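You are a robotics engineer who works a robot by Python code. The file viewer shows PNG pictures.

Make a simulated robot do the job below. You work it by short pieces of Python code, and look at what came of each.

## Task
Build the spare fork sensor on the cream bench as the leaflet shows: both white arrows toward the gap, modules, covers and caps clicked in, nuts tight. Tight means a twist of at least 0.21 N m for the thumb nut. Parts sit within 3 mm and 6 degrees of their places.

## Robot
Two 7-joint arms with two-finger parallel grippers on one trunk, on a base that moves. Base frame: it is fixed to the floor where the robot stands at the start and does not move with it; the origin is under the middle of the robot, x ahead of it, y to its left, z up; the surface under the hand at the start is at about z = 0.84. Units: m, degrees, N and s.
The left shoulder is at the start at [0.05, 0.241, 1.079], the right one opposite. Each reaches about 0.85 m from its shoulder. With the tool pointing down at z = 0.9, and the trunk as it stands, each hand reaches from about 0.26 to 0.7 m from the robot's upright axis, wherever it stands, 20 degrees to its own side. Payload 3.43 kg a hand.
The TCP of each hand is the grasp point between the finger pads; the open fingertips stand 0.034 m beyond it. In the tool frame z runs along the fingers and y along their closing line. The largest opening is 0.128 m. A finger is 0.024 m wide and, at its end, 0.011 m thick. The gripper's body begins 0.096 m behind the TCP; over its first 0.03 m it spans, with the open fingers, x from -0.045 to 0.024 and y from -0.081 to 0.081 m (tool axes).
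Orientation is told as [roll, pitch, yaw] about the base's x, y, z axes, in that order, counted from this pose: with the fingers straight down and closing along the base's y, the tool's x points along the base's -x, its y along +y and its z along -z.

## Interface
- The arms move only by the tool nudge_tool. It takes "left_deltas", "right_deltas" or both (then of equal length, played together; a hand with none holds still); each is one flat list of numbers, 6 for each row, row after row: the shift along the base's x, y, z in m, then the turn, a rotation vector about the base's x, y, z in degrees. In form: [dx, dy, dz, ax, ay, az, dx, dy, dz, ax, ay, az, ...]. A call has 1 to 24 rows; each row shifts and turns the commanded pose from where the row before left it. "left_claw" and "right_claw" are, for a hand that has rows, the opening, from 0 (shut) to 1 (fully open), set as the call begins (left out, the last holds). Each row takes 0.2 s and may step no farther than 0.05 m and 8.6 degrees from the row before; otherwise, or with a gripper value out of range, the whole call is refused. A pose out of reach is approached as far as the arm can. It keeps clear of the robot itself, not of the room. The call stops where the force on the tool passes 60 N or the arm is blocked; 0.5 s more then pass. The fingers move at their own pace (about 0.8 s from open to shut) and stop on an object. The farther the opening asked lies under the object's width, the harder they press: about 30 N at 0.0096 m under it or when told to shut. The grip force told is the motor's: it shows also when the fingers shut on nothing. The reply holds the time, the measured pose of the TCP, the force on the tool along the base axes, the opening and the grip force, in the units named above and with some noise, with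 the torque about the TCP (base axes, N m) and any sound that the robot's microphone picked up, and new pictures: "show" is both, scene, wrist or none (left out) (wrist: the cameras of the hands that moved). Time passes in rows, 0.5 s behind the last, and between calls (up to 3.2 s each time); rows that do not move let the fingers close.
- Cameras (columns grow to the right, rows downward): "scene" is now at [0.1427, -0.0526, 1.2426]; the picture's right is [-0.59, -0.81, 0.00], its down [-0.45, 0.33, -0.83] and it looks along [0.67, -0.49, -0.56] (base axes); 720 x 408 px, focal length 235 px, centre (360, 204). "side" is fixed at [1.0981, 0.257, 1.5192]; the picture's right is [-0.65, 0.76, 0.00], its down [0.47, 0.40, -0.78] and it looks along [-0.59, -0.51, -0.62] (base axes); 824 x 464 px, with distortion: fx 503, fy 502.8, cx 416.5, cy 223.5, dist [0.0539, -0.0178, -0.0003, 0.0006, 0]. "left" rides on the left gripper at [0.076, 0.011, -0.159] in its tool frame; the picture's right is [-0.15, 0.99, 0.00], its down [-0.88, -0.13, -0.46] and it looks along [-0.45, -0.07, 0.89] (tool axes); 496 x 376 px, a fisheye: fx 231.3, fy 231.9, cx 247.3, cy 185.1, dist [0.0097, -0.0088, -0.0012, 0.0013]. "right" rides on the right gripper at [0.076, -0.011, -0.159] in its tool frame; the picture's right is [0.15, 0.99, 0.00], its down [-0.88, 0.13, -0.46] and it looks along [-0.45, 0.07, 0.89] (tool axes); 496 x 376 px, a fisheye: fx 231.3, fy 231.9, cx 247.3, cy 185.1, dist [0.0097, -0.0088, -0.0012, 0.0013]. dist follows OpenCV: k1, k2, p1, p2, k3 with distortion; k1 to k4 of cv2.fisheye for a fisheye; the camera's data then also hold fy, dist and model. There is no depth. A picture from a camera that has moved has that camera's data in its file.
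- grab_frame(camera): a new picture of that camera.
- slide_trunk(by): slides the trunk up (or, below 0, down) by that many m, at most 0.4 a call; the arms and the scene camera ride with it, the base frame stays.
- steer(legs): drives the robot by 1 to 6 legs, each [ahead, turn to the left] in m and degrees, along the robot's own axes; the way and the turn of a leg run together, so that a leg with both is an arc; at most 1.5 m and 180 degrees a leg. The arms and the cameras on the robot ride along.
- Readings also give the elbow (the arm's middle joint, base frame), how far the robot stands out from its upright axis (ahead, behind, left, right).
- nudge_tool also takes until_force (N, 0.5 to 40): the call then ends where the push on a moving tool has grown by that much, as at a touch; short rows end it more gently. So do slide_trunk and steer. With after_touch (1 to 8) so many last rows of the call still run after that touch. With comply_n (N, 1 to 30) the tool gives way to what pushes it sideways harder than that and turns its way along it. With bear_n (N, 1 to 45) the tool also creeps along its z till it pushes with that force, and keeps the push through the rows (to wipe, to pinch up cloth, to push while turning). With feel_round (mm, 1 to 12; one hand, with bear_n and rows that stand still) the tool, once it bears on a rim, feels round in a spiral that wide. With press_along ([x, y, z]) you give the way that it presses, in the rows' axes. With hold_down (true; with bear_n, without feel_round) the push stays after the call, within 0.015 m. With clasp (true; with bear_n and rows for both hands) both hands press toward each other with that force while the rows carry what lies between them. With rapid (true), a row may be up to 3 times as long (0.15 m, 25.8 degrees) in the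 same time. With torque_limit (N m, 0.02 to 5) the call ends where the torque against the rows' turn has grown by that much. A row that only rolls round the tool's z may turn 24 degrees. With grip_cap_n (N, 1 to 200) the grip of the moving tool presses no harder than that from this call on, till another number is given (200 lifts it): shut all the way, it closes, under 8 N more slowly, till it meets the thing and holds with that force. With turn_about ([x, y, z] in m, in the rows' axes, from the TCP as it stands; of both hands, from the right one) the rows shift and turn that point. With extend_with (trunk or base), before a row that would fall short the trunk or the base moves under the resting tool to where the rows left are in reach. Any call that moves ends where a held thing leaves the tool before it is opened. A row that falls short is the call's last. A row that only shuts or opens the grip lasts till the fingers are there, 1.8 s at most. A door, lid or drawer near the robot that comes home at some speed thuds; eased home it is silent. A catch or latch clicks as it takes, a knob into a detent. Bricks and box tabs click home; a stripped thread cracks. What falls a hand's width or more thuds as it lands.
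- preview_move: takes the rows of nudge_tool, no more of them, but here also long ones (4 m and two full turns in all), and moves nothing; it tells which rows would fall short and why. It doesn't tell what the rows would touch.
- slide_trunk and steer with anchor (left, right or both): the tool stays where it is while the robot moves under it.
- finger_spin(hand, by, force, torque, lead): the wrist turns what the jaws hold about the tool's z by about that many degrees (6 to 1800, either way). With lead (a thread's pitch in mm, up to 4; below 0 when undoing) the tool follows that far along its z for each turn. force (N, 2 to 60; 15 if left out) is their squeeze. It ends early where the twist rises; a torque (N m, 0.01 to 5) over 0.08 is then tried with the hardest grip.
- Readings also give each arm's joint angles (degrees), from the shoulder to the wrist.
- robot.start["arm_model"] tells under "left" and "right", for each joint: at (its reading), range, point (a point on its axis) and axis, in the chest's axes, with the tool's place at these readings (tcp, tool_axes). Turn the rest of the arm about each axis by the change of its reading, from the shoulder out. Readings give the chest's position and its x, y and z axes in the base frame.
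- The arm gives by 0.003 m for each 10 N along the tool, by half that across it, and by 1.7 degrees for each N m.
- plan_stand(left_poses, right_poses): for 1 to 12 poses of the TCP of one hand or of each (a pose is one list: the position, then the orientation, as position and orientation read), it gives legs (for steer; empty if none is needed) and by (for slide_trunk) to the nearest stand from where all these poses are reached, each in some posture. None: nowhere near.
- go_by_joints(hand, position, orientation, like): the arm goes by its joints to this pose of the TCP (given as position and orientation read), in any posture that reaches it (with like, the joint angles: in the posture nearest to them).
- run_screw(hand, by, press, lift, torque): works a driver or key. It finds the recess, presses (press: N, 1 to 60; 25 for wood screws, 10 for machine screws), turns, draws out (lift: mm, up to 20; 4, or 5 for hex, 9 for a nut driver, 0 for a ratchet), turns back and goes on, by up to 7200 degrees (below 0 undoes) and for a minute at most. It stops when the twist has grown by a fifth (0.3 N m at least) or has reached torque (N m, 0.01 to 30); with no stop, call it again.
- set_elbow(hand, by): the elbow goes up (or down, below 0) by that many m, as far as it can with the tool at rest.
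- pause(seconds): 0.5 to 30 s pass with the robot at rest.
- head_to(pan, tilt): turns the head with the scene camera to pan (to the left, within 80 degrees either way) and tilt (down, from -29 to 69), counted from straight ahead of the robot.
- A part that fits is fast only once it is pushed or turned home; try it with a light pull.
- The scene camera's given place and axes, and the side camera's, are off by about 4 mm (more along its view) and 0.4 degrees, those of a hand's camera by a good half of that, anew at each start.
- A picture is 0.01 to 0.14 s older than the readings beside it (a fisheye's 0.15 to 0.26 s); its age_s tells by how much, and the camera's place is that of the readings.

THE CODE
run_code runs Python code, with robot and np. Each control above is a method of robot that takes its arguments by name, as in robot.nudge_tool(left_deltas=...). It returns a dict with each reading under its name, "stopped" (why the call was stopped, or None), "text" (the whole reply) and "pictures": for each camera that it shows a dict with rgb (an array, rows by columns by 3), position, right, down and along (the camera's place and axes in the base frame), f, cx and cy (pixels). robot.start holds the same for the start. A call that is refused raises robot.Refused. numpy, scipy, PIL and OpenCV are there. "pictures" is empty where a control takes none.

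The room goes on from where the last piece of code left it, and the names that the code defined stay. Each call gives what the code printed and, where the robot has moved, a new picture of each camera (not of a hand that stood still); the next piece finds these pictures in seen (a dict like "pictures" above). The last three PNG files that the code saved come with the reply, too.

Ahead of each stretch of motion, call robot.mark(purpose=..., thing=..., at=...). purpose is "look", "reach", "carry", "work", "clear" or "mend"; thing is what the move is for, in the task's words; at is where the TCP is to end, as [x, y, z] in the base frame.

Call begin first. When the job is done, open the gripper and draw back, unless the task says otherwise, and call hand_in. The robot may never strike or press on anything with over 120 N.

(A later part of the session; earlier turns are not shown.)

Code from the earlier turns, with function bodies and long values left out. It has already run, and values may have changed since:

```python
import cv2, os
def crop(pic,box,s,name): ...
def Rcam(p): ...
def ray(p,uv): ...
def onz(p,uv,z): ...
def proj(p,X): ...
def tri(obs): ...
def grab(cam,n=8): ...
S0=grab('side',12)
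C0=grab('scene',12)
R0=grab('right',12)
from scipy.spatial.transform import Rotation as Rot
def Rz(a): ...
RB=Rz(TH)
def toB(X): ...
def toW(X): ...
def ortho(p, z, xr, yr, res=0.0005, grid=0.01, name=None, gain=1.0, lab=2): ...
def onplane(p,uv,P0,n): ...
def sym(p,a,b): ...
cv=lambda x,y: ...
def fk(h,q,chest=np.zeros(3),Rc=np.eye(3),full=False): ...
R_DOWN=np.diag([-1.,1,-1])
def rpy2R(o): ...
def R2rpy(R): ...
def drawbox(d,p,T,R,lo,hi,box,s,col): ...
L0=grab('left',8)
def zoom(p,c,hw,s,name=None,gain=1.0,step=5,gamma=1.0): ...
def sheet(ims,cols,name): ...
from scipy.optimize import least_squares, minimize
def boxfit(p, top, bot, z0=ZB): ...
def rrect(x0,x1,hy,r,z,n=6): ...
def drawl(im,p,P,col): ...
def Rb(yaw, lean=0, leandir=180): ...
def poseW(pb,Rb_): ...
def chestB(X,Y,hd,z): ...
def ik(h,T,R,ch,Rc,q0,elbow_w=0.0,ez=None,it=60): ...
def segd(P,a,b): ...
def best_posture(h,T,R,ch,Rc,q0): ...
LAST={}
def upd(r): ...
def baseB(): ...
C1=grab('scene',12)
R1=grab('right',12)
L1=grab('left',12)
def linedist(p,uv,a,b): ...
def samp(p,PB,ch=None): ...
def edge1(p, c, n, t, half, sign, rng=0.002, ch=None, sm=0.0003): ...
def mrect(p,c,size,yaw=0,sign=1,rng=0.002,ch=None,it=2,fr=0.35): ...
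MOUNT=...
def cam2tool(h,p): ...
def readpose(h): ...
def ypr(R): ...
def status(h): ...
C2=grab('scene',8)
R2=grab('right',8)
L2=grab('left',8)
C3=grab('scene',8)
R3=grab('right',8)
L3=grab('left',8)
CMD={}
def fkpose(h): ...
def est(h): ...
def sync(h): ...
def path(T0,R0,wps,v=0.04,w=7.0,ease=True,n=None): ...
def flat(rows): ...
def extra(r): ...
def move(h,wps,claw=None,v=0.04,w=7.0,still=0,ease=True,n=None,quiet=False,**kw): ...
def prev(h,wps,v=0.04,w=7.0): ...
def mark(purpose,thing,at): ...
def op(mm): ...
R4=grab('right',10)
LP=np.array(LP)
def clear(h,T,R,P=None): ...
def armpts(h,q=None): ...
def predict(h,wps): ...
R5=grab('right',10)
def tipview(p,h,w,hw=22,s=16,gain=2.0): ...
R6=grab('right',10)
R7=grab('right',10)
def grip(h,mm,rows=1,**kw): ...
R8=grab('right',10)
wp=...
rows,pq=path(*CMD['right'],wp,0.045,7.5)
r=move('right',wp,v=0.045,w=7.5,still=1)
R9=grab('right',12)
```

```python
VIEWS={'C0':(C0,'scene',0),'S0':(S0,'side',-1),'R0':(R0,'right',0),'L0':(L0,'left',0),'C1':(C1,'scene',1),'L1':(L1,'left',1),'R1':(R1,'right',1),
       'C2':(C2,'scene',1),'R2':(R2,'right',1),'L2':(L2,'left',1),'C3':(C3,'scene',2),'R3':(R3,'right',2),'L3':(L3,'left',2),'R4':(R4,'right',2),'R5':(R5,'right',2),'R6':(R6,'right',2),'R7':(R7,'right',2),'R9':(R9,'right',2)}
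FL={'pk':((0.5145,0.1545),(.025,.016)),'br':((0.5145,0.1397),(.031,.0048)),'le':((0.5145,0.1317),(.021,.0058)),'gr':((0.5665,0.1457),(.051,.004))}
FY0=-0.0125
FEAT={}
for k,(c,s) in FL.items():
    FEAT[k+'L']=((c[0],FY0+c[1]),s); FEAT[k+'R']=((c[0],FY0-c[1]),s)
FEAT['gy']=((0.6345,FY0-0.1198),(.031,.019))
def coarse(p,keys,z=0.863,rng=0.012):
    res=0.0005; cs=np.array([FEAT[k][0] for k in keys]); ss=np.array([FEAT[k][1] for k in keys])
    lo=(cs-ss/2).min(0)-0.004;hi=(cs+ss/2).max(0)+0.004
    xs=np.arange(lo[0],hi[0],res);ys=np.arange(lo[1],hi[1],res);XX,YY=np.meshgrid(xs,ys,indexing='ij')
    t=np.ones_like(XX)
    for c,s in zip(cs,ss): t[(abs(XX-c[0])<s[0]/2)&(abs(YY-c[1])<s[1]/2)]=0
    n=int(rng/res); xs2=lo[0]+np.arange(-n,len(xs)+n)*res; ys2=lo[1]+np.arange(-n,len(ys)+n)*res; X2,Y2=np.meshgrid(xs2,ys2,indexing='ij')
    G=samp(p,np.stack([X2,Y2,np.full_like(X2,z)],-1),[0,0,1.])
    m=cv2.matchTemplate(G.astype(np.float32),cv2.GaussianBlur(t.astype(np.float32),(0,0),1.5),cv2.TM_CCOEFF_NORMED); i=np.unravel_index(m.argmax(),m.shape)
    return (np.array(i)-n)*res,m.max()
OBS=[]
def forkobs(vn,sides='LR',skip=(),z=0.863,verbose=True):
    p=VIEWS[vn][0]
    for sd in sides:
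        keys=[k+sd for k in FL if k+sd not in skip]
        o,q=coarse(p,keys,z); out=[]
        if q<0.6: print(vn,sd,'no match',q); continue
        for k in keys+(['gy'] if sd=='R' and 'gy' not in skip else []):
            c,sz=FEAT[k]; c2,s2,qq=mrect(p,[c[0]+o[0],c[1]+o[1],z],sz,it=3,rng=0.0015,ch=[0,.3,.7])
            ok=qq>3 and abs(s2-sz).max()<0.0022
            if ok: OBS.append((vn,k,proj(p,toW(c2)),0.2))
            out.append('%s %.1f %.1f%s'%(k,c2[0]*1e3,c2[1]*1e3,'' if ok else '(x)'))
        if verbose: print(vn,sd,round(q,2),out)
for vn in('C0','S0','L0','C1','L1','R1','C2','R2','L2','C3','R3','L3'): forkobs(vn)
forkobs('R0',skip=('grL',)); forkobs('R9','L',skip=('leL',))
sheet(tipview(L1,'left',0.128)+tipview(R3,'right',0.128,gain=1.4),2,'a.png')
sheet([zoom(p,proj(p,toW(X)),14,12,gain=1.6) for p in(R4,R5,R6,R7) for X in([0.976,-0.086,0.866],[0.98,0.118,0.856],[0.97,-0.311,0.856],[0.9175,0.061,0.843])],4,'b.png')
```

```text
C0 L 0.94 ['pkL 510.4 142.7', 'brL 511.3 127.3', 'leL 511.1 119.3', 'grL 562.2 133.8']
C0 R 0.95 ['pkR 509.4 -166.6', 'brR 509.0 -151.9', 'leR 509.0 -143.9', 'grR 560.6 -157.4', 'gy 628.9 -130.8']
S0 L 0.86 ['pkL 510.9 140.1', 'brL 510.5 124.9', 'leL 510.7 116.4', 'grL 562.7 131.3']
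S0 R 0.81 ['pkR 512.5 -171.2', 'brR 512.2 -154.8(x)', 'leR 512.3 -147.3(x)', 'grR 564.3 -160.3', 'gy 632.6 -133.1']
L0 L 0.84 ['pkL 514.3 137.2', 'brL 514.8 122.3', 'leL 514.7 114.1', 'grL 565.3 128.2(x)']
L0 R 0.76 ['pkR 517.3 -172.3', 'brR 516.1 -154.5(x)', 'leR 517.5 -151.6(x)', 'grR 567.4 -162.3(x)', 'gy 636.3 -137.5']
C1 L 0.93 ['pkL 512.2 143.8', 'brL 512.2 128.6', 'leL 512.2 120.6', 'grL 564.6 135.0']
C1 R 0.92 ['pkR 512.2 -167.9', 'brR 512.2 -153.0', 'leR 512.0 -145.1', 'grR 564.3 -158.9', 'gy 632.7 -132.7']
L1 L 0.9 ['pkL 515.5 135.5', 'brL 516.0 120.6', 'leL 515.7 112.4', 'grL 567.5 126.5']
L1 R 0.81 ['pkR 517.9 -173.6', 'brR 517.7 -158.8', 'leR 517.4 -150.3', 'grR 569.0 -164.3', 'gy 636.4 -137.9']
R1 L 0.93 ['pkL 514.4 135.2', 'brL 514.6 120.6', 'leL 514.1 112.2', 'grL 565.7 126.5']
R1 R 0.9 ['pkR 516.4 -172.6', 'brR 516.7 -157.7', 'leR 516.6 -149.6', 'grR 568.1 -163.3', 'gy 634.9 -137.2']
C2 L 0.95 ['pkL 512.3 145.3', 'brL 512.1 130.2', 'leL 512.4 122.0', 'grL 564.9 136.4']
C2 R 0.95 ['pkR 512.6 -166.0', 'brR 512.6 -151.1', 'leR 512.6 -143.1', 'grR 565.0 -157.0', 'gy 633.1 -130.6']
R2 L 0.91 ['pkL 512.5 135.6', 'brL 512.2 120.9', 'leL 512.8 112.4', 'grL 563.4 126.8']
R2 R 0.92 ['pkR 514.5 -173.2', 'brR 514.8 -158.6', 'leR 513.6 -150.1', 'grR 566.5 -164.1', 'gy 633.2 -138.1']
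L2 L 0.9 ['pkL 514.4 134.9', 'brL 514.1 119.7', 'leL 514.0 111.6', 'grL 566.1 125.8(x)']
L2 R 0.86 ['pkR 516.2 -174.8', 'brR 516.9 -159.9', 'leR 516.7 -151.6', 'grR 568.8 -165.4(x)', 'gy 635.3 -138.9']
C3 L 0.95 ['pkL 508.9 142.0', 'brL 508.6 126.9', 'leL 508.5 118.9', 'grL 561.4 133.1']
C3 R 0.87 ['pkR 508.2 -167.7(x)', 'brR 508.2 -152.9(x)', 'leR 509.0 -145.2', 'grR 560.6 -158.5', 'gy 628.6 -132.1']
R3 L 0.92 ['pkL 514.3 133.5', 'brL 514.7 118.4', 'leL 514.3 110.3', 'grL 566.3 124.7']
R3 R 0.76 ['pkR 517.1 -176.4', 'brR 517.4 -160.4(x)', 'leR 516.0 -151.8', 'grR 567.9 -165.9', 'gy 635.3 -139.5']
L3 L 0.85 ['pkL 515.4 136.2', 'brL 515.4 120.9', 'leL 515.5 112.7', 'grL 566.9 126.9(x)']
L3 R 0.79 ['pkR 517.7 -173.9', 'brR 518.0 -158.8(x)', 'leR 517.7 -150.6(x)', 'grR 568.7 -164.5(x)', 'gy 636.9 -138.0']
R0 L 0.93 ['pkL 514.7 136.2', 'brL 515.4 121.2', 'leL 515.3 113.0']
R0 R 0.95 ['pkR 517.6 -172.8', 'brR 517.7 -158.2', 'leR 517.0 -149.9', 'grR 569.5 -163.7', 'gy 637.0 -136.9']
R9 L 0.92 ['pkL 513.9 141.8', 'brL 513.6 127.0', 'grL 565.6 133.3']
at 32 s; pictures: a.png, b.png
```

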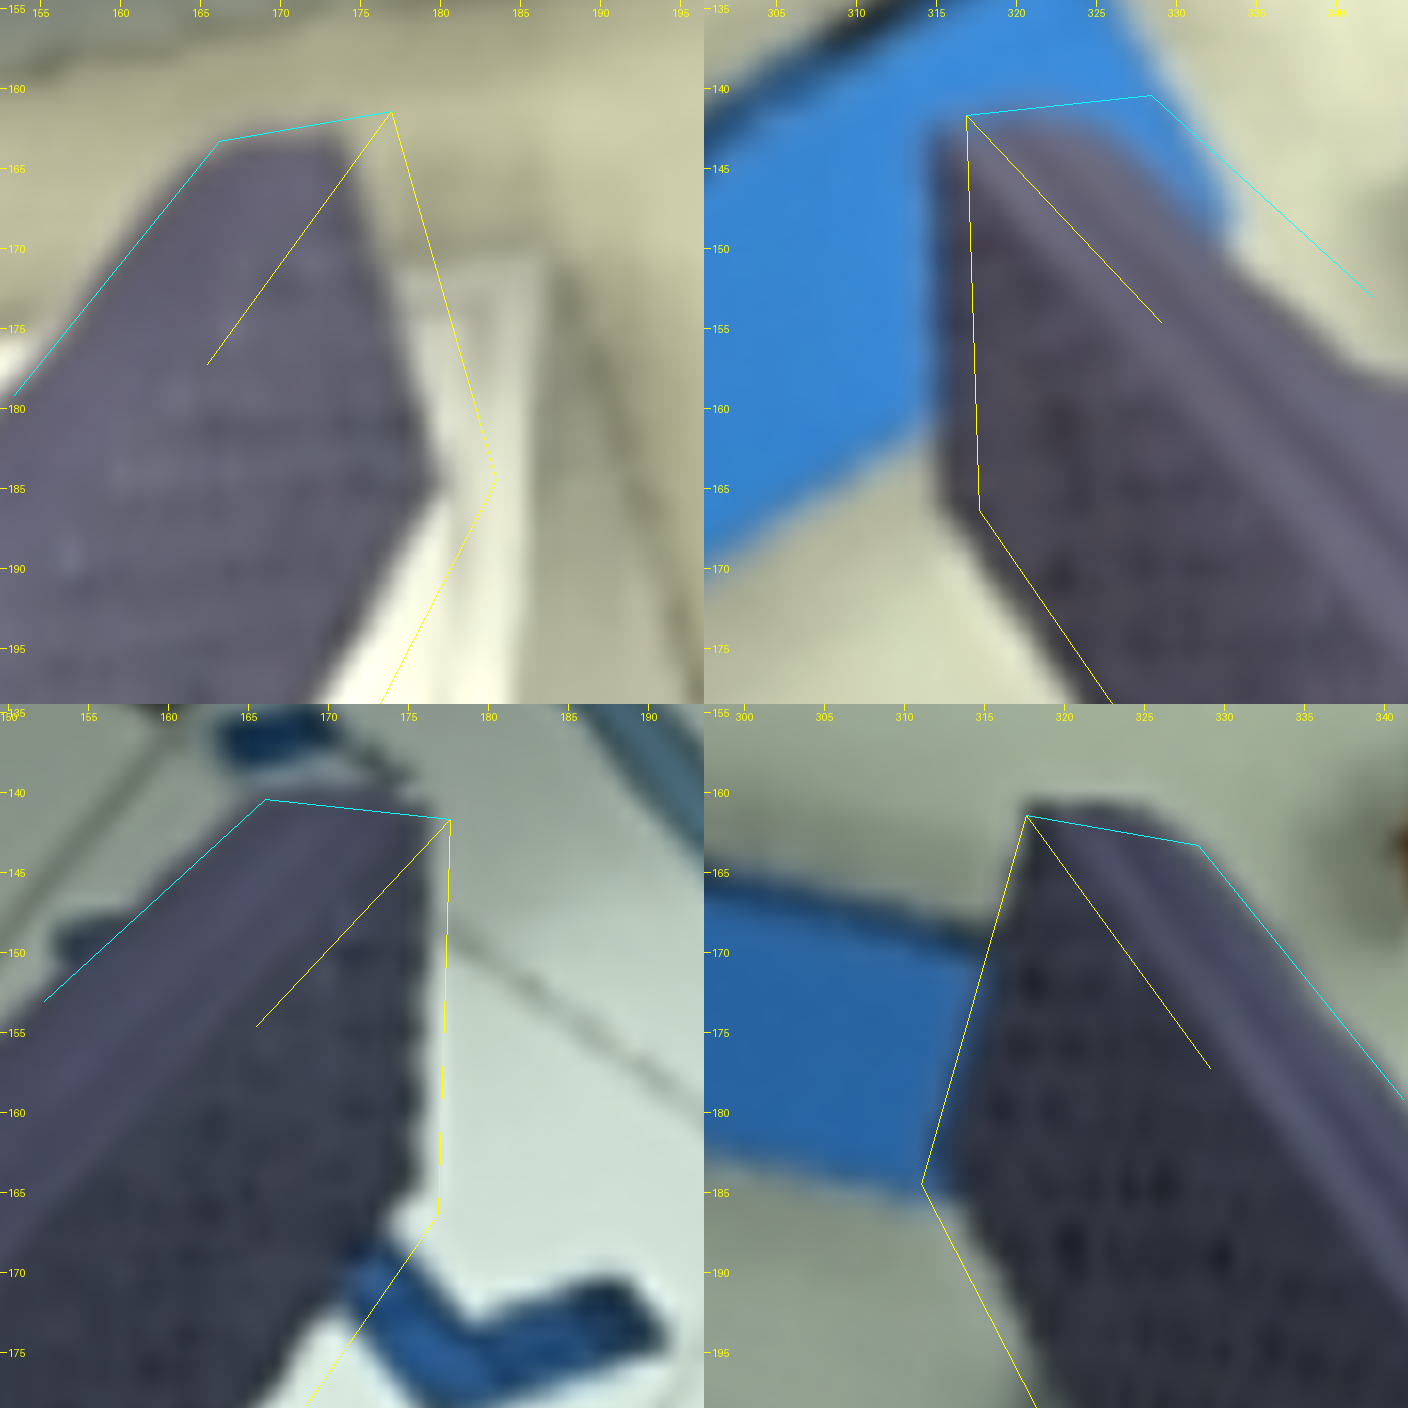

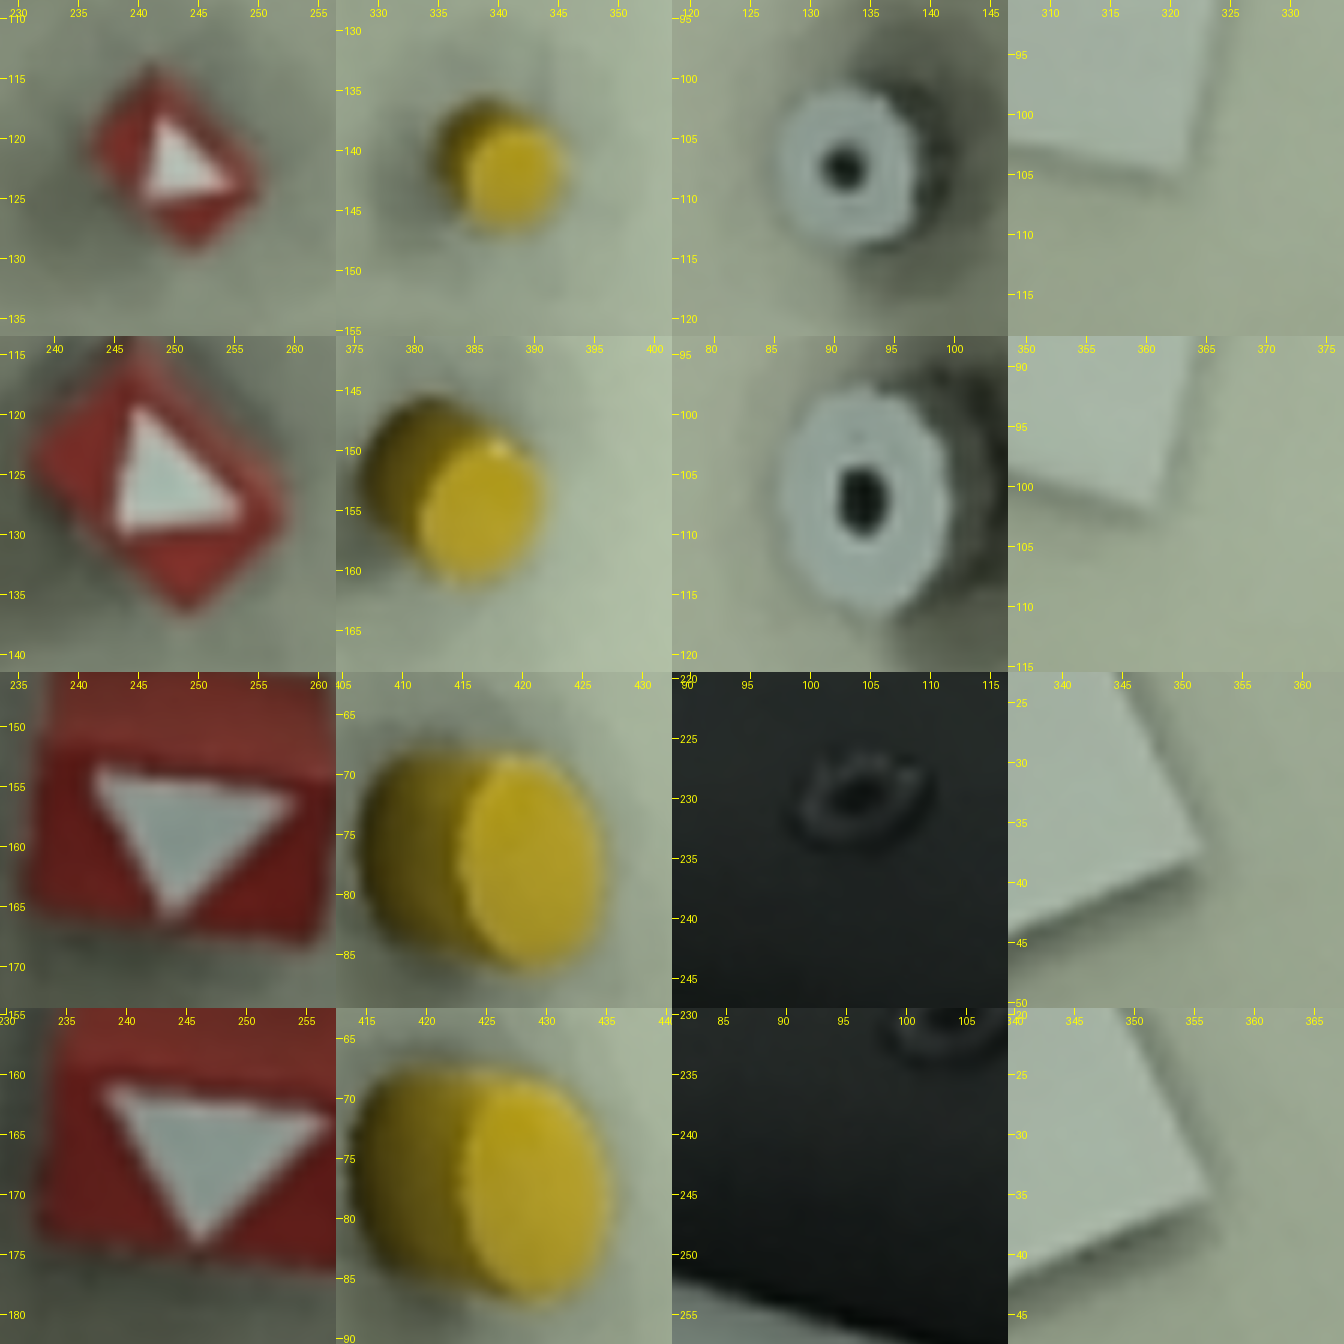

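```python
def blob(p,c,hw,f,thr=0.5):
    x0=int(round(c[0]))-hw;y0=int(round(c[1]))-hw
    g=f(p['rgbf'][y0:y0+2*hw+1,x0:x0+2*hw+1]); g=cv2.resize(g.astype(np.float32),None,fx=8,fy=8,interpolation=cv2.INTER_CUBIC)
    t=np.percentile(g,10)*(1-thr)+thr*np.percentile(g,99.5); n,lab=cv2.connectedComponents((g>t).astype(np.uint8))
    l=lab[int((c[1]-y0+.5)*8),int((c[0]-x0+.5)*8)]; yy,xx=np.nonzero(lab==l)
    return np.array([x0+(xx.mean()+.5)/8-.5,y0+(yy.mean()+.5)/8-.5])
PTS={'tri':[0.975,-0.085,0.866],'yel':[0.98,0.118,0.856],'nut2':[0.97,-0.311,0.856],'lb':[0.9175,0.061,0.843]}
for vn,c,hw in(('R4',(243,122),6),('R5',(249,125.5),8),('R6',(249,159),11),('R7',(246.5,166),11)):
    OBS.append((vn,'tri',blob(VIEWS[vn][0],c,hw,lambda a:a[...,1]),0.25))
for vn,uv in(('R4',(341.2,142.3)),('R5',(385.6,155.1)),('R6',(420.7,77.3)),('R7',(429.2,77.9)),('S0',(198.4,240.9))): OBS.append((vn,'yel',np.array(uv),0.35))
for vn,uv in(('R4',(132.9,107.4)),('R5',(92.4,107.1)),('S0',(241.4,137.2))): OBS.append((vn,'nut2',np.array(uv),0.25))
for vn,uv in(('R4',(321.2,104.9)),('R5',(360.8,102.1)),('R6',(351.8,37.7)),('R7',(356.6,35.3)),('S0',(237.2,225.6))): OBS.append((vn,'lb',np.array(uv),0.35))
# tool-fixed points: (hand, sign x, sign y, opening, uv)
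TIPS=[('right',1,-1,.128,(176.7,140.4)),('right',-1,-1,.128,(176.0,165.0)),('right',1,1,.128,(317.6,160.2)),('right',-1,1,.128,(311.7,182.8)),
      ('right',1,-1,.0462,(221.2,145.6)),('right',1,1,.0462,(274.5,153.2)),('right',-1,1,.0462,(270.0,177.3)),
      ('left',1,-1,.128,(174.0,162.6)),('left',-1,-1,.128,(180.3,185.2)),('left',1,1,.128,(314.3,142.0)),('left',-1,1,.128,(315.0,166.3))]
SCR={'right':[blob(R1,c,4,lambda a:-a.mean(2)) for c in((104.4,230),(168,243.3),(338.4,261),(389.3,260.6))],'left':[blob(L1,c,4,lambda a:-a.mean(2)) for c in((104,261.3),(153.2,261.6),(319.2,245.6),(382.8,233))]}
print(SCR)
def corr(p,e,extra=None):
    # e: 6-vector in the camera frame (m, rad)
    q=dict(p); Rc=Rcam(p); pos=p['position']+e[:3]@Rc; R=(Rc.T@Rot.from_rotvec(e[3:]).as_matrix()).T
    if extra is not None: pos=pos+extra[:3]; R=R@Rot.from_rotvec(extra[3:]).as_matrix().T
    q['position']=pos;q['right'],q['down'],q['along']=R; return q
def toolcam(h,e):
    b=R1 if h=='right' else L1; q={k:b[k] for k in('f','fy','cx','cy','dist','model')}
    q['position']=MOUNT[h][0]; q['right'],q['down'],q['along']=MOUNT[h][1]; return corr(q,e)
CAMS=['right','left','scene','side']
def forkpt(g,k):
    # g: X0,Y0,yaw,z, then offsets
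    loc={'pk':(0,g[4]),'br':(0,g[5]),'le':(0,g[6]),'gr':(g[7],g[8])}
    if k=='gy': l=(g[9],g[10])
    else: l=loc[k[:2]]; l=(l[0],l[1]*(1 if k[2]=='L' else -1))
    return np.array([g[0],g[1],g[3]])+Rz(g[2])@[l[0],l[1],0]
BA={'e':{c:np.zeros(6) for c in CAMS},'g':np.array([0.5145,FY0,0,0.863,.1545,.1397,.1317,.052,.1457,.12,-.1198]),'v':{},'tool':np.array([.012,0,.024,-.105,.025,.052])}
def runBA():
    vs=sorted({o[0] for o in OBS}); pk=sorted({o[1] for o in OBS if o[1] in PTS})
    x0=np.r_[np.concatenate([BA['e'][c] for c in CAMS]),BA['g'],BA['tool'],np.concatenate([PTS[k] for k in pk]),np.concatenate([BA['v'].get(v,np.zeros(6)) for v in vs])]
    def un(x):
        e={c:x[6*i:6*i+6] for i,c in enumerate(CAMS)}; g=x[24:35]; t=x[35:41]; n=41+3*len(pk)
        return e,g,t,{k:x[41+3*i:44+3*i] for i,k in enumerate(pk)},{v:x[n+6*i:n+6*i+6] for i,v in enumerate(vs)}
    byv={v:[o for o in OBS if o[0]==v] for v in vs}
    def f(x,rep=False):
        e,g,t,P,V=un(x); r=[]
        for v in vs:
            p,c=VIEWS[v][:2]; q=corr(p,e[c],V[v]); X=toW([P[o[1]] if o[1] in P else forkpt(g,o[1]) for o in byv[v]])
            d=(np.atleast_2d(proj(q,X))-[o[2] for o in byv[v]]); r.append((d/np.array([o[3] for o in byv[v]])[:,None]).ravel())
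            if rep: print(v,'rms px %.2f'%np.sqrt((d**2).mean()),'noise',(toB(V[v][:3])*1e3).round(1),np.degrees(toB(V[v][3:])).round(2))
            r.append(V[v]/(np.r_[[.0006]*3,[.0012]*3] if c!='side' else 1e-5))
        for c in CAMS: r.append(e[c]/(np.r_[[.002]*3,[.004]*3] if c in('left','right') else np.r_[[.004]*2,.006,[.007]*3]))
        for h in('right','left'):
            q=toolcam(h,e[h]); tp=[a for a in TIPS if a[0]==h]
            d=proj(q,[[a[1]*t[0],a[2]*(a[3]/2+t[1]),.034] for a in tp])-[a[4] for a in tp]; r.append(d.ravel()/0.35)
            d2=proj(q,[[t[2],y,t[3]] for y in(-t[5],-t[4],t[4],t[5])])-np.array(SCR[h]); r.append(d2.ravel()/0.35)
            if rep: print(h,'tips',d.round(1).tolist(),'screws',d2.round(1).tolist())
        r.append([(t[0]-.012)/.0005,t[1]/.0005,(t[2]-.024)/.0015])
        return np.concatenate(r)
    s=least_squares(f,x0,x_scale=1e-3,loss='soft_l1',f_scale=2.0); e,g,t,P,V=un(s.x)
    BA.update(e=e,g=g,tool=t,v=V); PTS.update(P); f(s.x,True)
    sd=np.sqrt(np.diag(np.linalg.inv(s.jac.T@s.jac)))
    for i,c in enumerate(CAMS): print(c,(e[c][:3]*1e3).round(2),np.degrees(e[c][3:]).round(2),'sd',(sd[6*i:6*i+3]*1e3).round(2),np.degrees(sd[6*i+3:6*i+6]).round(2))
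    print('fork',(g*1e3).round(2),'sd',(sd[24:35]*1e3).round(2)); print('tool',(t*1e3).round(2)); print({k:(v*1e3).round(1) for k,v in P.items()})
runBA()
```

```text
{'right': [array([103.9481, 230.5483]), array([167.8782, 243.0448]), array([337.5198, 260.372 ]), array([388.523 , 260.1921])], 'left': [array([104.1079, 262.0215]), array([154.0983, 260.6264]), array([318.5676, 245.8967]), array([382.5505, 234.0375])]}
C0 rms px 0.11 noise [-0.3 -0.  -0.1] [-0.02  0.03 -0.01]
C1 rms px 0.08 noise [0.2 0.2 0.1] [ 0.02 -0.01  0.02]
C2 rms px 0.06 noise [0.1 0.  0.1] [ 0.01 -0.01 -0.  ]
C3 rms px 0.11 noise [ 0.3 -0.2 -0.2] [-0.03 -0.03 -0.01]
L0 rms px 0.08 noise [ 0.  -0.1  0.1] [-0.03 -0.01  0.02]
L1 rms px 0.08 noise [-0.2  0.2 -0. ] [ 0.02  0.03 -0.  ]
L2 rms px 0.10 noise [ 0.2  0.1 -0.1] [ 0.03 -0.03 -0.04]
L3 rms px 0.04 noise [ 0.2 -0.   0. ] [-0.   -0.03  0.  ]
R0 rms px 0.09 noise [-0.7 -0.1  0. ] [-0.03  0.07 -0.  ]
R1 rms px 0.11 noise [-0.5 -0.2  0.1] [-0.03  0.05  0.01]
R2 rms px 0.13 noise [ 0.2  0.  -0.3] [-0.02 -0.03  0.01]
R3 rms px 0.15 noise [0.1 0.6 0.3] [ 0.08 -0.    0.  ]
R4 rms px 0.27 noise [-0.1 -0.2 -0.4] [-0.01  0.01 -0.05]
R5 rms px 0.21 noise [0.4 0.7 3.1] [ 0.05 -0.04  0.02]
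R6 rms px 0.15 noise [ 0.2  0.3 -0.8] [-0.01 -0.    0.01]
R7 rms px 0.12 noise [-0.5 -0.8  0. ] [-0.04  0.02  0.02]
R9 rms px 0.15 noise [ 0.3 -0.6 -0.1] [-0.03 -0.02  0.  ]
S0 rms px 0.09 noise [ 0. -0. -0.] [ 0. -0.  0.]
right tips [[-0.3, -0.1], [-0.3, -0.2], [0.3, -0.0], [-0.3, 0.2], [0.5, 0.1], [0.3, -0.0], [-0.2, -0.1]] screws [[0.1, -0.1], [-0.0, 0.3], [-0.3, -0.3], [0.2, 0.0]]
left tips [[0.1, -0.3], [0.3, -0.4], [-0.0, 0.3], [0.1, 0.2]] screws [[0.0, -0.0], [-0.2, 1.3], [0.0, 0.0], [-0.2, -0.8]]
right [-0.08  0.52  1.  ] [-0.21  0.13  0.08] sd [0.22 0.31 0.77] [0.08 0.06 0.05]
left [ 1.82 -0.68 -0.87] [-0.1   0.22  0.05] sd [0.23 0.31 0.77] [0.09 0.06 0.06]
scene [ 0.13 -1.05  7.46] [-0.12  0.34 -0.59] sd [1.23 1.3  0.95] [0.15 0.13 0.08]
side [-1.71  1.13  2.57] [-0.04 -0.16  0.11] sd [2.59 2.01 2.09] [0.1  0.14 0.15]
fork [ 516.4   -16.53    7.47  859.78  155.17  140.18  132.03   51.99  146.09  119.84 -119.99] sd [0.43 0.37 1.03 0.93 0.2  0.18 0.18 0.13 0.19 0.22 0.21]
tool [  11.82    0.43   22.69 -104.13   29.09   53.33]
{'lb': array([920.7,  61.8, 841.7]), 'nut2': array([ 971.3, -309.2,  854.7]), 'tri': array([977.4, -84.5, 863.2]), 'yel': array([983.9, 120.5, 854.2])}
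at 32 s; pictures: none, as the robot has not moved
```

```python
def cal(p,c): return corr(p,BA['e'][c])
def handview(p,h):
    # camera in the hand frame (origin TCP, z up, x away from the camera), stored so that the bench helpers work on it
    t=toolcam(h,BA['e'][h]); q=dict(p); M=RB@R_DOWN
    q['position']=M@t['position']
    for k in('right','down','along'): q[k]=M@t[k]
    return q
def placed(p,h,T,R):
    t=toolcam(h,BA['e'][h]); q=dict(p); M=RB@R
    q['position']=toW(T)+M@t['position']
    for k in('right','down','along'): q[k]=M@t[k]
    return q
R10=grab('right',12); print(toB(R10['position']),toB(R9['position'])); status('right')
VIEWS['R10']=(R10,'right',2); forkobs('R10','L',skip=('leL',))
H=handview(R10,'right')
ex=np.array([1.,0,0]);ey=np.array([0,1.,0]);ez=np.array([0,0,1.])
for nm,z,x,sg,ch in(('far top',-0.025,0.007,1,[0,.5,.5]),('near top',-0.025,-0.007,-1,[1,0,0]),('near bottom',-0.049,-0.007,-1,[-1,0,1])):
    print(nm,[round(1000*(x+edge1(H,np.array([x,y,z]),ex,ey,0.002,sg,0.002,ch)[0]),2) for y in(-0.008,0,0.008)])
sheet([ortho(H,z,(-0.02,0.02),(-0.02,0.02),0.00006,0.005,None,1.8,1) for z in(-0.025,-0.049)],2,'a.png')
ortho(cal(R10,'right'),0.8598,(0.49,0.54),(0.11,0.16),0.00006,0.005,'b.png',2.5,1)
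```

```text
[0.504  0.2036 1.1281] [0.504  0.2036 1.1281]
right read [514.4 127.  968. ] [ -0.2   0.3 -90. ] cam [514.3 128.2 968.8] [ -0.22   0.23 -90.08] w 23.1 grip 30.4 F [ 0.8  1.  -0.4] M [ 0.    0.   -0.05] q [127.8, 5.7, -126.4, 123.2, -67.4, 46.4, 36.8] elb [ 0.634 -0.064  1.404]
R10 L 0.92 ['pkL 513.9 141.8', 'brL 513.6 127.0', 'grL 565.6 133.3']
far top [np.float64(9.25), np.float64(9.47), np.float64(9.27)]
near top [np.float64(-4.73), np.float64(-4.76), np.float64(-4.71)]
near bottom [np.float64(-5.26), np.float64(-5.23), np.float64(-5.34)]
at 32 s; pictures: a.png, b.png
```

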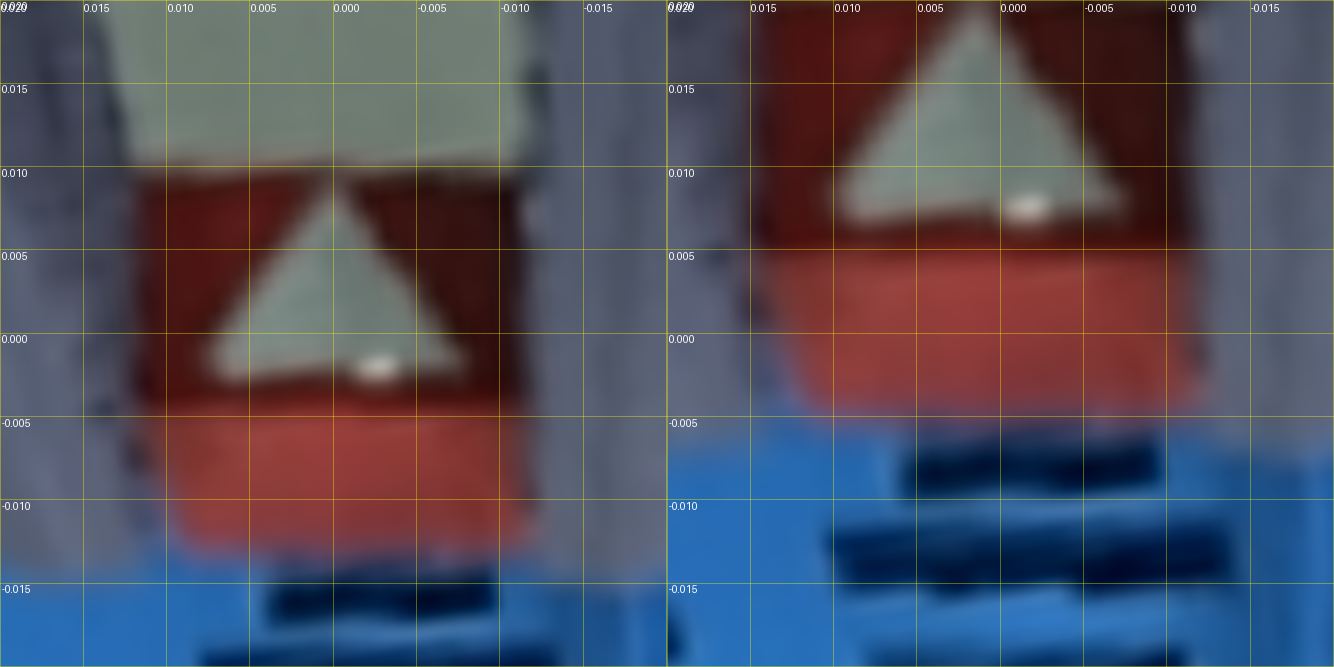

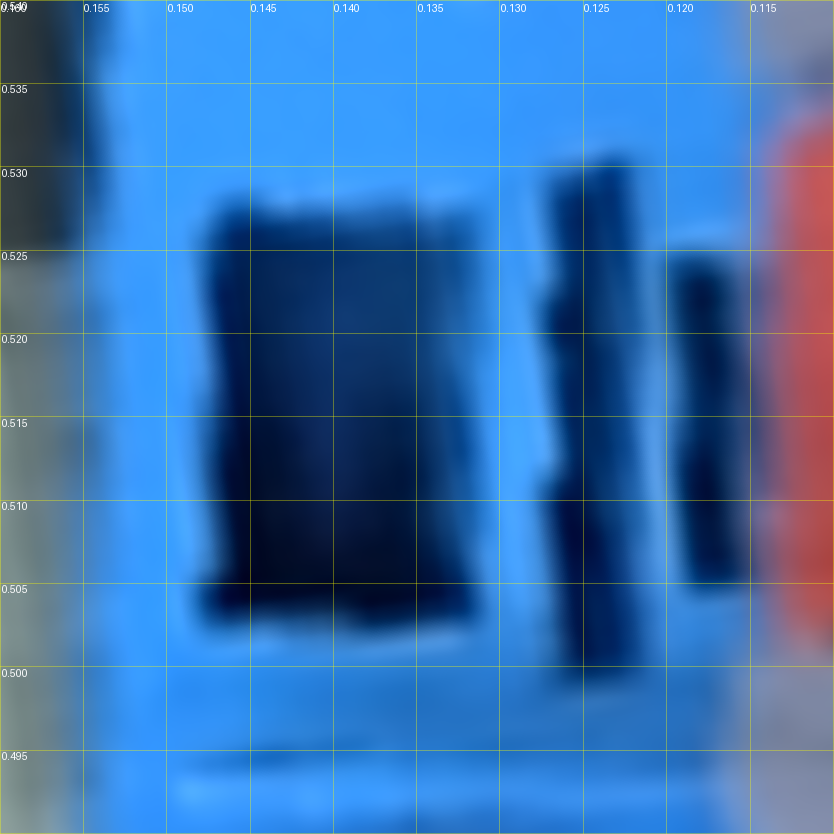

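```python
FYAW=np.degrees(BA['g'][2]); ZF=BA['g'][3]
OFF={'left':(np.zeros(3),np.eye(3)),'right':(np.zeros(3),np.eye(3))}
def learn(h,T=None,R=None):
    T0,R0=est(h); T=T0 if T is None else T; R=R0 if R is None else R
    OFF[h]=(T-CMD[h][0],R@CMD[h][1].T); print('offset',(OFF[h][0]*1e3).round(1),Rot.from_matrix(OFF[h][1]).as_rotvec(degrees=True).round(2))
def go(h,wps,**kw):
    return move(h,[(np.array(T)-OFF[h][0],None if R is None else OFF[h][1].T@R) for T,R in wps],**kw)
def forkrects(keys):
    return [(forkpt(BA['g'],k),np.array(FEAT[k][1])) for k in keys]
def locate(p,h,keys,verbose=True,rng=0.0018):
    # where the TCP truly is, by the fork's features in this picture (xy only)
    q=cal(p,h); d=[]
    for k in keys:
        c=forkpt(BA['g'],k); c2,s2,qq=mrect(q,c,FEAT[k][1],FYAW,it=3,rng=rng,ch=[0,.3,.7]); d.append(c-c2)
        if verbose: print(k,'err',((c-c2)*1e3).round(2),(s2*1e3).round(1),round(qq,1))
    T,R=cam2tool(h,p); return T+np.mean(d,0),R
T,R=locate(R10,'right',['pkL','brL','grL']); Te,Re=est('right'); T[2]=Te[2]; learn('right',T,Re)
pk=forkpt(BA['g'],'pkL'); print(pk)
r=go('right',[(pk+[0,0.002,0.075],Rb(-90+FYAW)),(pk+[0,0.002,0.0555],None)],v=0.02,still=2)
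R11=grab('right',12)
T,R=locate(R11,'right',['grL']); print(T)
ortho(cal(R11,'right'),ZF,(0.48,0.60),(0.10,0.17),0.0001,0.005,'a.png',2.0,2)
```

```text
pkL err [ 0.37 -0.72  0.  ] [24.7 15.8] 17.3
brL err [ 0.78 -0.69  0.  ] [31.1  5. ] 16.4
grL err [ 0.14 -0.74  0.  ] [50.9  4.1] 13.4
offset [ 0.7 -0.5  3.4] [ 0.26  0.21 -0.04]
[0.5152 0.1386 0.8598]
["right joints allow a turn about the tool's z of: [100.0, -210.0]", 'stops so far: 1']
cmd [514.5 141.1 911.9] [  0.21  -0.27 -89.53] rows 6
right read [514.1 140.1 913.6] [  0.2  -0.3 -89.6] cam [515.  141.3 913.9] [  0.22  -0.3  -89.64] w 23.1 grip 30.1 F [0.6 0.1 0.3] M [0.   0.03 0.01] q [121.0, -1.2, -131.6, 118.3, -74.1, 41.6, 40.8] elb [ 0.63  -0.027  1.371]
grL err [-0.77 -0.2   0.  ] [50.1  4.1] 2.7
[0.5142 0.1411 0.9139]
at 34 s; pictures: scene, right, side, a.png
```

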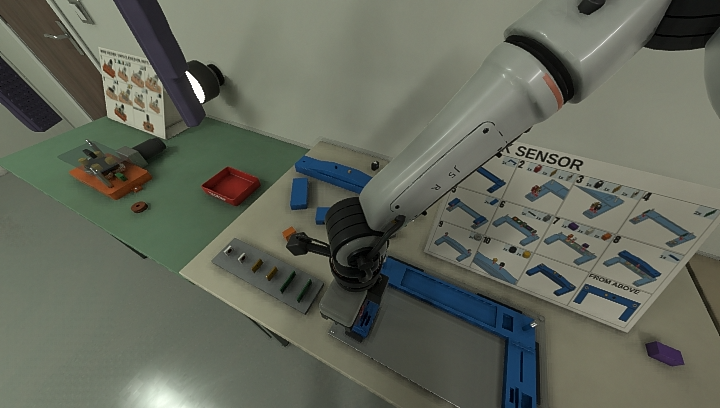

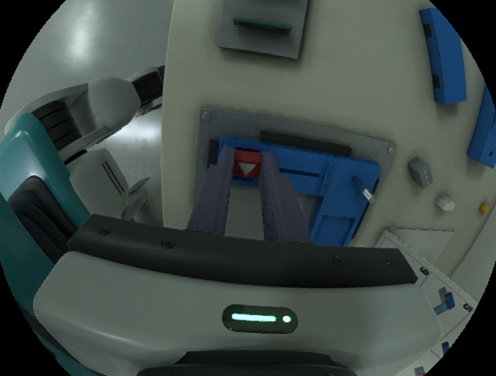

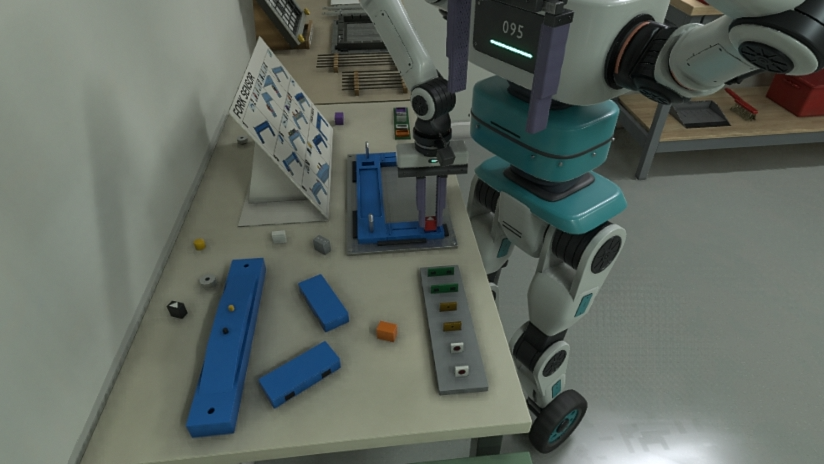

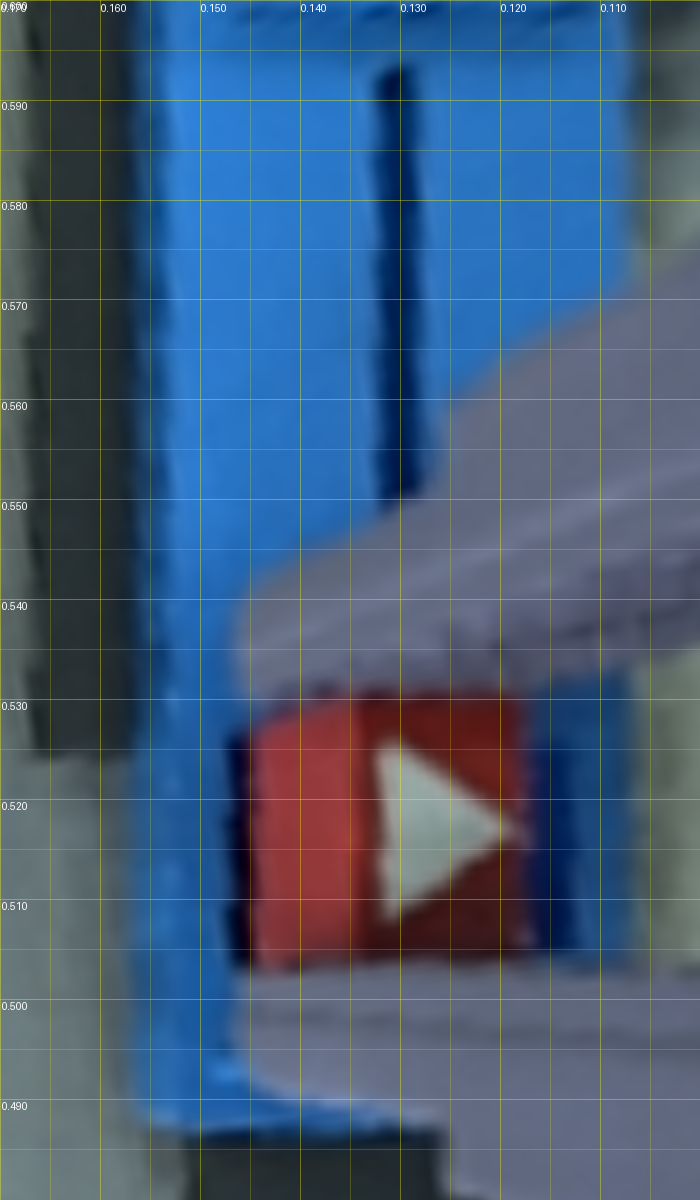

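```python
mark('work','red module',pk+[0,0.002,0.04])
T0=CMD['right'][0].copy()
r=move('right',[(T0+[0.0003,0.0003,-0.003],Rb(-90+FYAW)),(T0+[0.0003,0.0003,-0.017],None)],v=0.002,ease=False,until_force=6)
print(r['stopped']); print(r['text'])
```

```text
["right joints allow a turn about the tool's z of: [100.0, -210.0]", 'stops so far: 1', "stopped in row 9 (right hand): the force on the tool changed by as much as was asked; the commanded pose now lies on the row's line, as far along as the tool got"]
cmd [514.9 140.5 900.6] [ -0.06   0.06 -89.62] rows 9
right read [514.8 139.9 900.5] [ -0.1   0.1 -89.6] cam [514.9 141.1 900.7] [ -0.03   0.02 -89.65] w 23.1 grip 30.1 F [-0.2 -1.4  0.7] M [-0.01  0.04 -0.05] q [119.4, -2.2, -133.2, 117.5, -76.3, 39.8, 42.1] elb [ 0.632 -0.02   1.365]
stopped in row 9 (right hand): the force on the tool changed by as much as was asked; the commanded pose now lies on the row's line, as far along as the tool got
clock: 36.0
left_position: [0.5992, -0.0512, 1.2744]
left_orientation: [-0.1, 0.1, -12.4]
left_wrist_force: [0.9, 0.5, 0.1]
left_ft_torque: [-0.01, 0.0, -0.01]
left_width: 0.1279
left_finger_force: 0.0
left_joint angles: [127.1, 41.6, -85.6, 93.9, -57.8, 115.3, -119.0]
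left_elbow: [0.5078, 0.1957, 1.3753]
right_position: [0.4693, -0.2537, 0.9005]
right_orientation: [-0.1, 0.1, -133.2]
right_wrist_force: [-1.1, -0.9, 0.7]
right_ft_torque: [0.02, 0.03, -0.05]
right_width: 0.0231
right_finger_force: 30.1
right_joint angles: [119.4, -2.2, -133.2, 117.5, -76.3, 39.8, 42.1]
right_elbow: [0.4436, -0.45, 1.3648]
right joints allow a turn about the tool's z of: [100.0, -210.0]
trunk travel left (down, up): [-0.395, 0.006]
robot x, y, heading: [0.1743, -0.1699, -12.6]
stands out: [0.435, 0.28, 0.496, 0.3]
chest position: [0.175, -0.1689, 1.2244]
chest axes: [[0.9762, -0.2168, 0.0001], [0.2168, 0.9762, 0.0], [-0.0001, 0.0, 1.0]]
head pan, tilt: [-5.0, 47.9]
stops so far: 1
stopped in row 9 (right hand): the force on the tool changed by as much as was asked; the commanded pose now lies on the row's line, as far along as the tool got
at 36 s; pictures: scene, right, side
```

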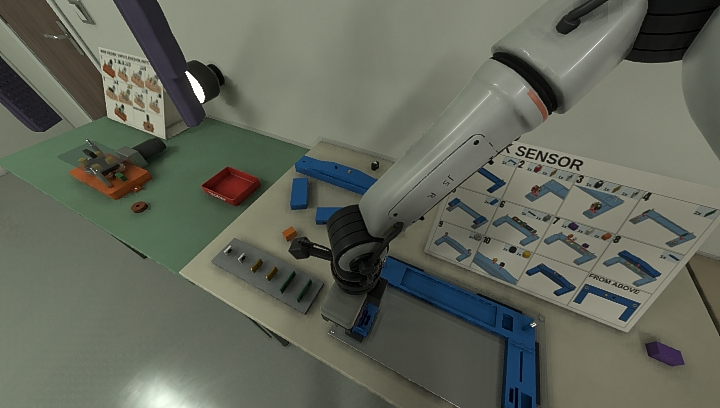

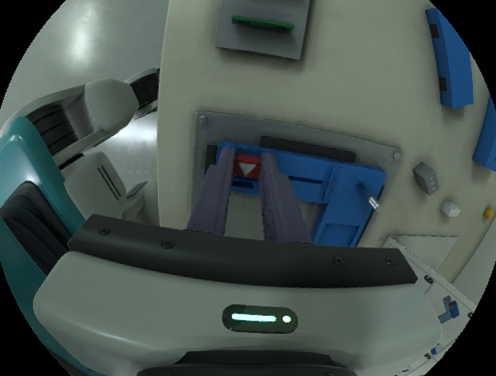

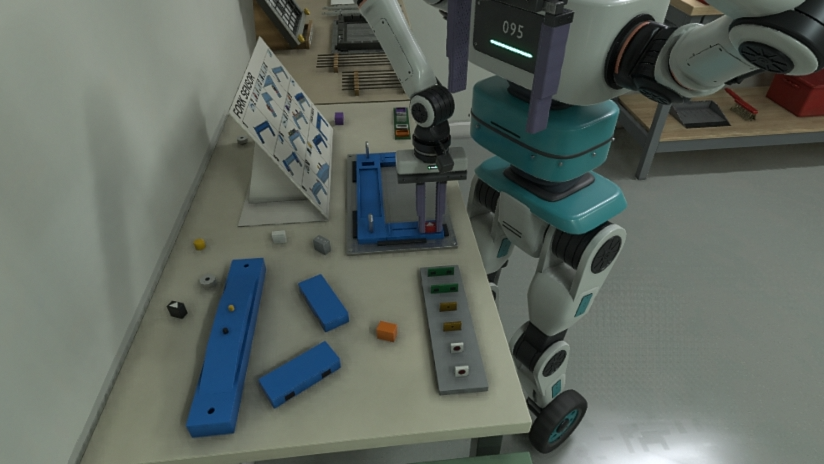

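```python
def extra(r):
    return [l for l in r['text'].split('\n') if not any(l.startswith(k) for k in('clock','left_','right_','trunk travel','robot x','stands out','chest','head pan','right joints','left joints','stops so far'))]
T0=CMD['right'][0].copy()
r=move('right',[(T0+[0,0,-0.0065],None)],v=0.0013,ease=False,still=2)
R12=grab('right',10)
sheet([zoom(p,(247,158),40,9,gain=2) for p in(R11,R12)],2,'a.png')
```

```text
cmd [514.9 140.5 894.1] [ -0.06   0.06 -89.62] rows 7
right read [514.4 140.1 900.4] [ -0.1   0.  -89.6] cam [514.7 141.7 899.7] [  0.03  -0.02 -89.69] w 23.1 grip 30.1 F [-0.8 -1.6 17. ] M [-0.17  0.05 -0.04] q [119.2, -2.2, -133.1, 117.3, -76.2, 40.0, 41.9] elb [ 0.634 -0.018  1.361]
at 38 s; pictures: scene, side, a.png
```

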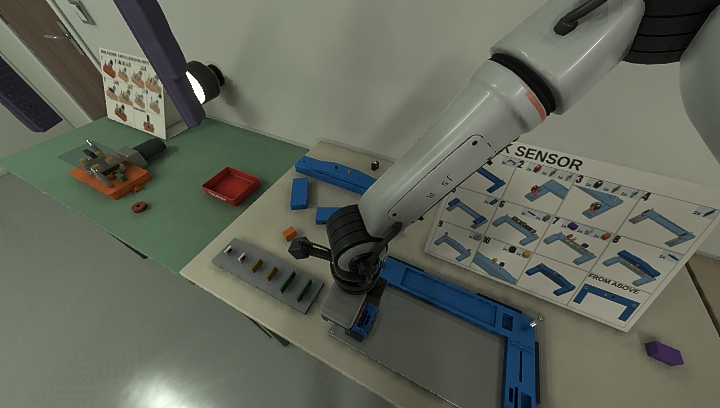

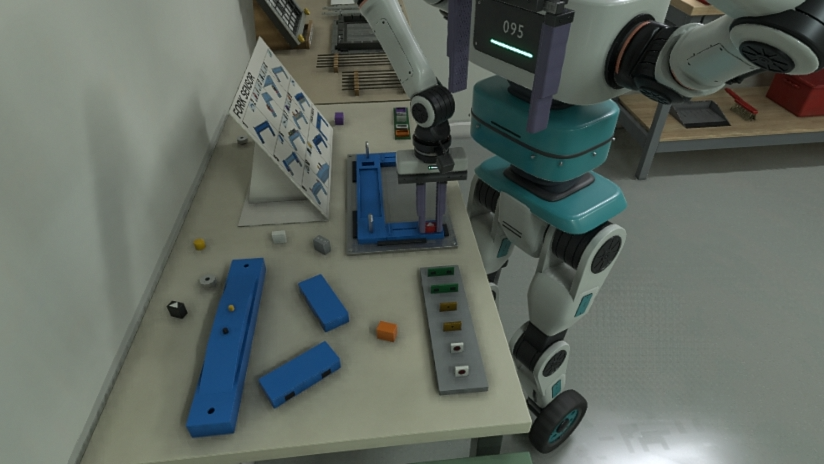

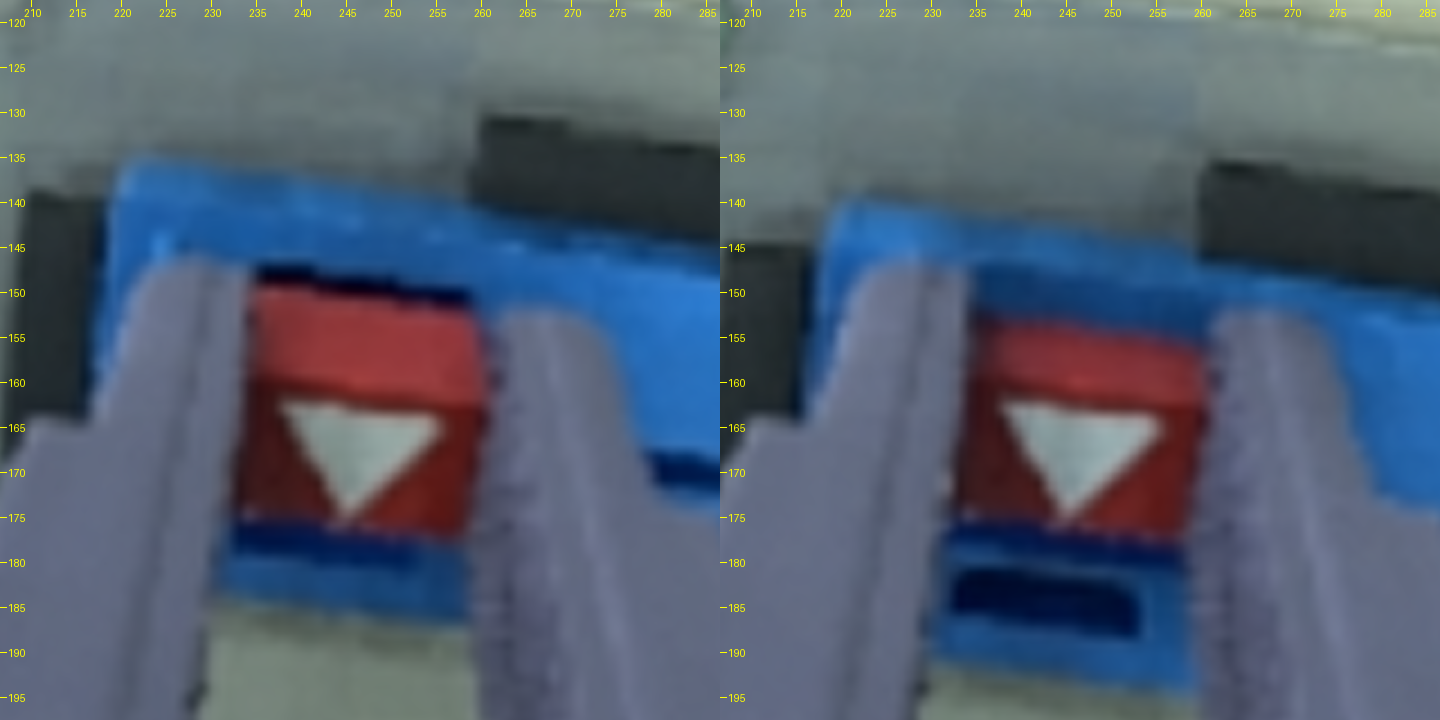

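```python
T1=CMD['right'][0].copy()
r=move('right',[(T1+[0,0,-0.0055],None)],v=0.0018,ease=False,still=2)
print(r['text'].split('\n')[-3:])
```

```text
cmd [514.9 140.5 888.6] [ -0.06   0.06 -89.62] rows 6
right read [514.3 140.  900.2] [ -0.1   0.1 -89.6] cam [514.7 141.7 900.4] [  0.01   0.14 -89.71] w 23.1 grip 29.6 F [-0.4 -3.3 32.9] M [-0.22  0.06 -0.03] q [119.1, -2.2, -133.2, 117.3, -76.4, 39.9, 42.0] elb [ 0.635 -0.015  1.363]
['chest axes: [[0.9762, -0.2168, 0.0019], [0.2168, 0.9762, 0.0001], [-0.0019, 0.0003, 1.0]]', 'head pan, tilt: [-5.0, 47.9]', 'stops so far: 1']
at 39 s; pictures: scene, side
```

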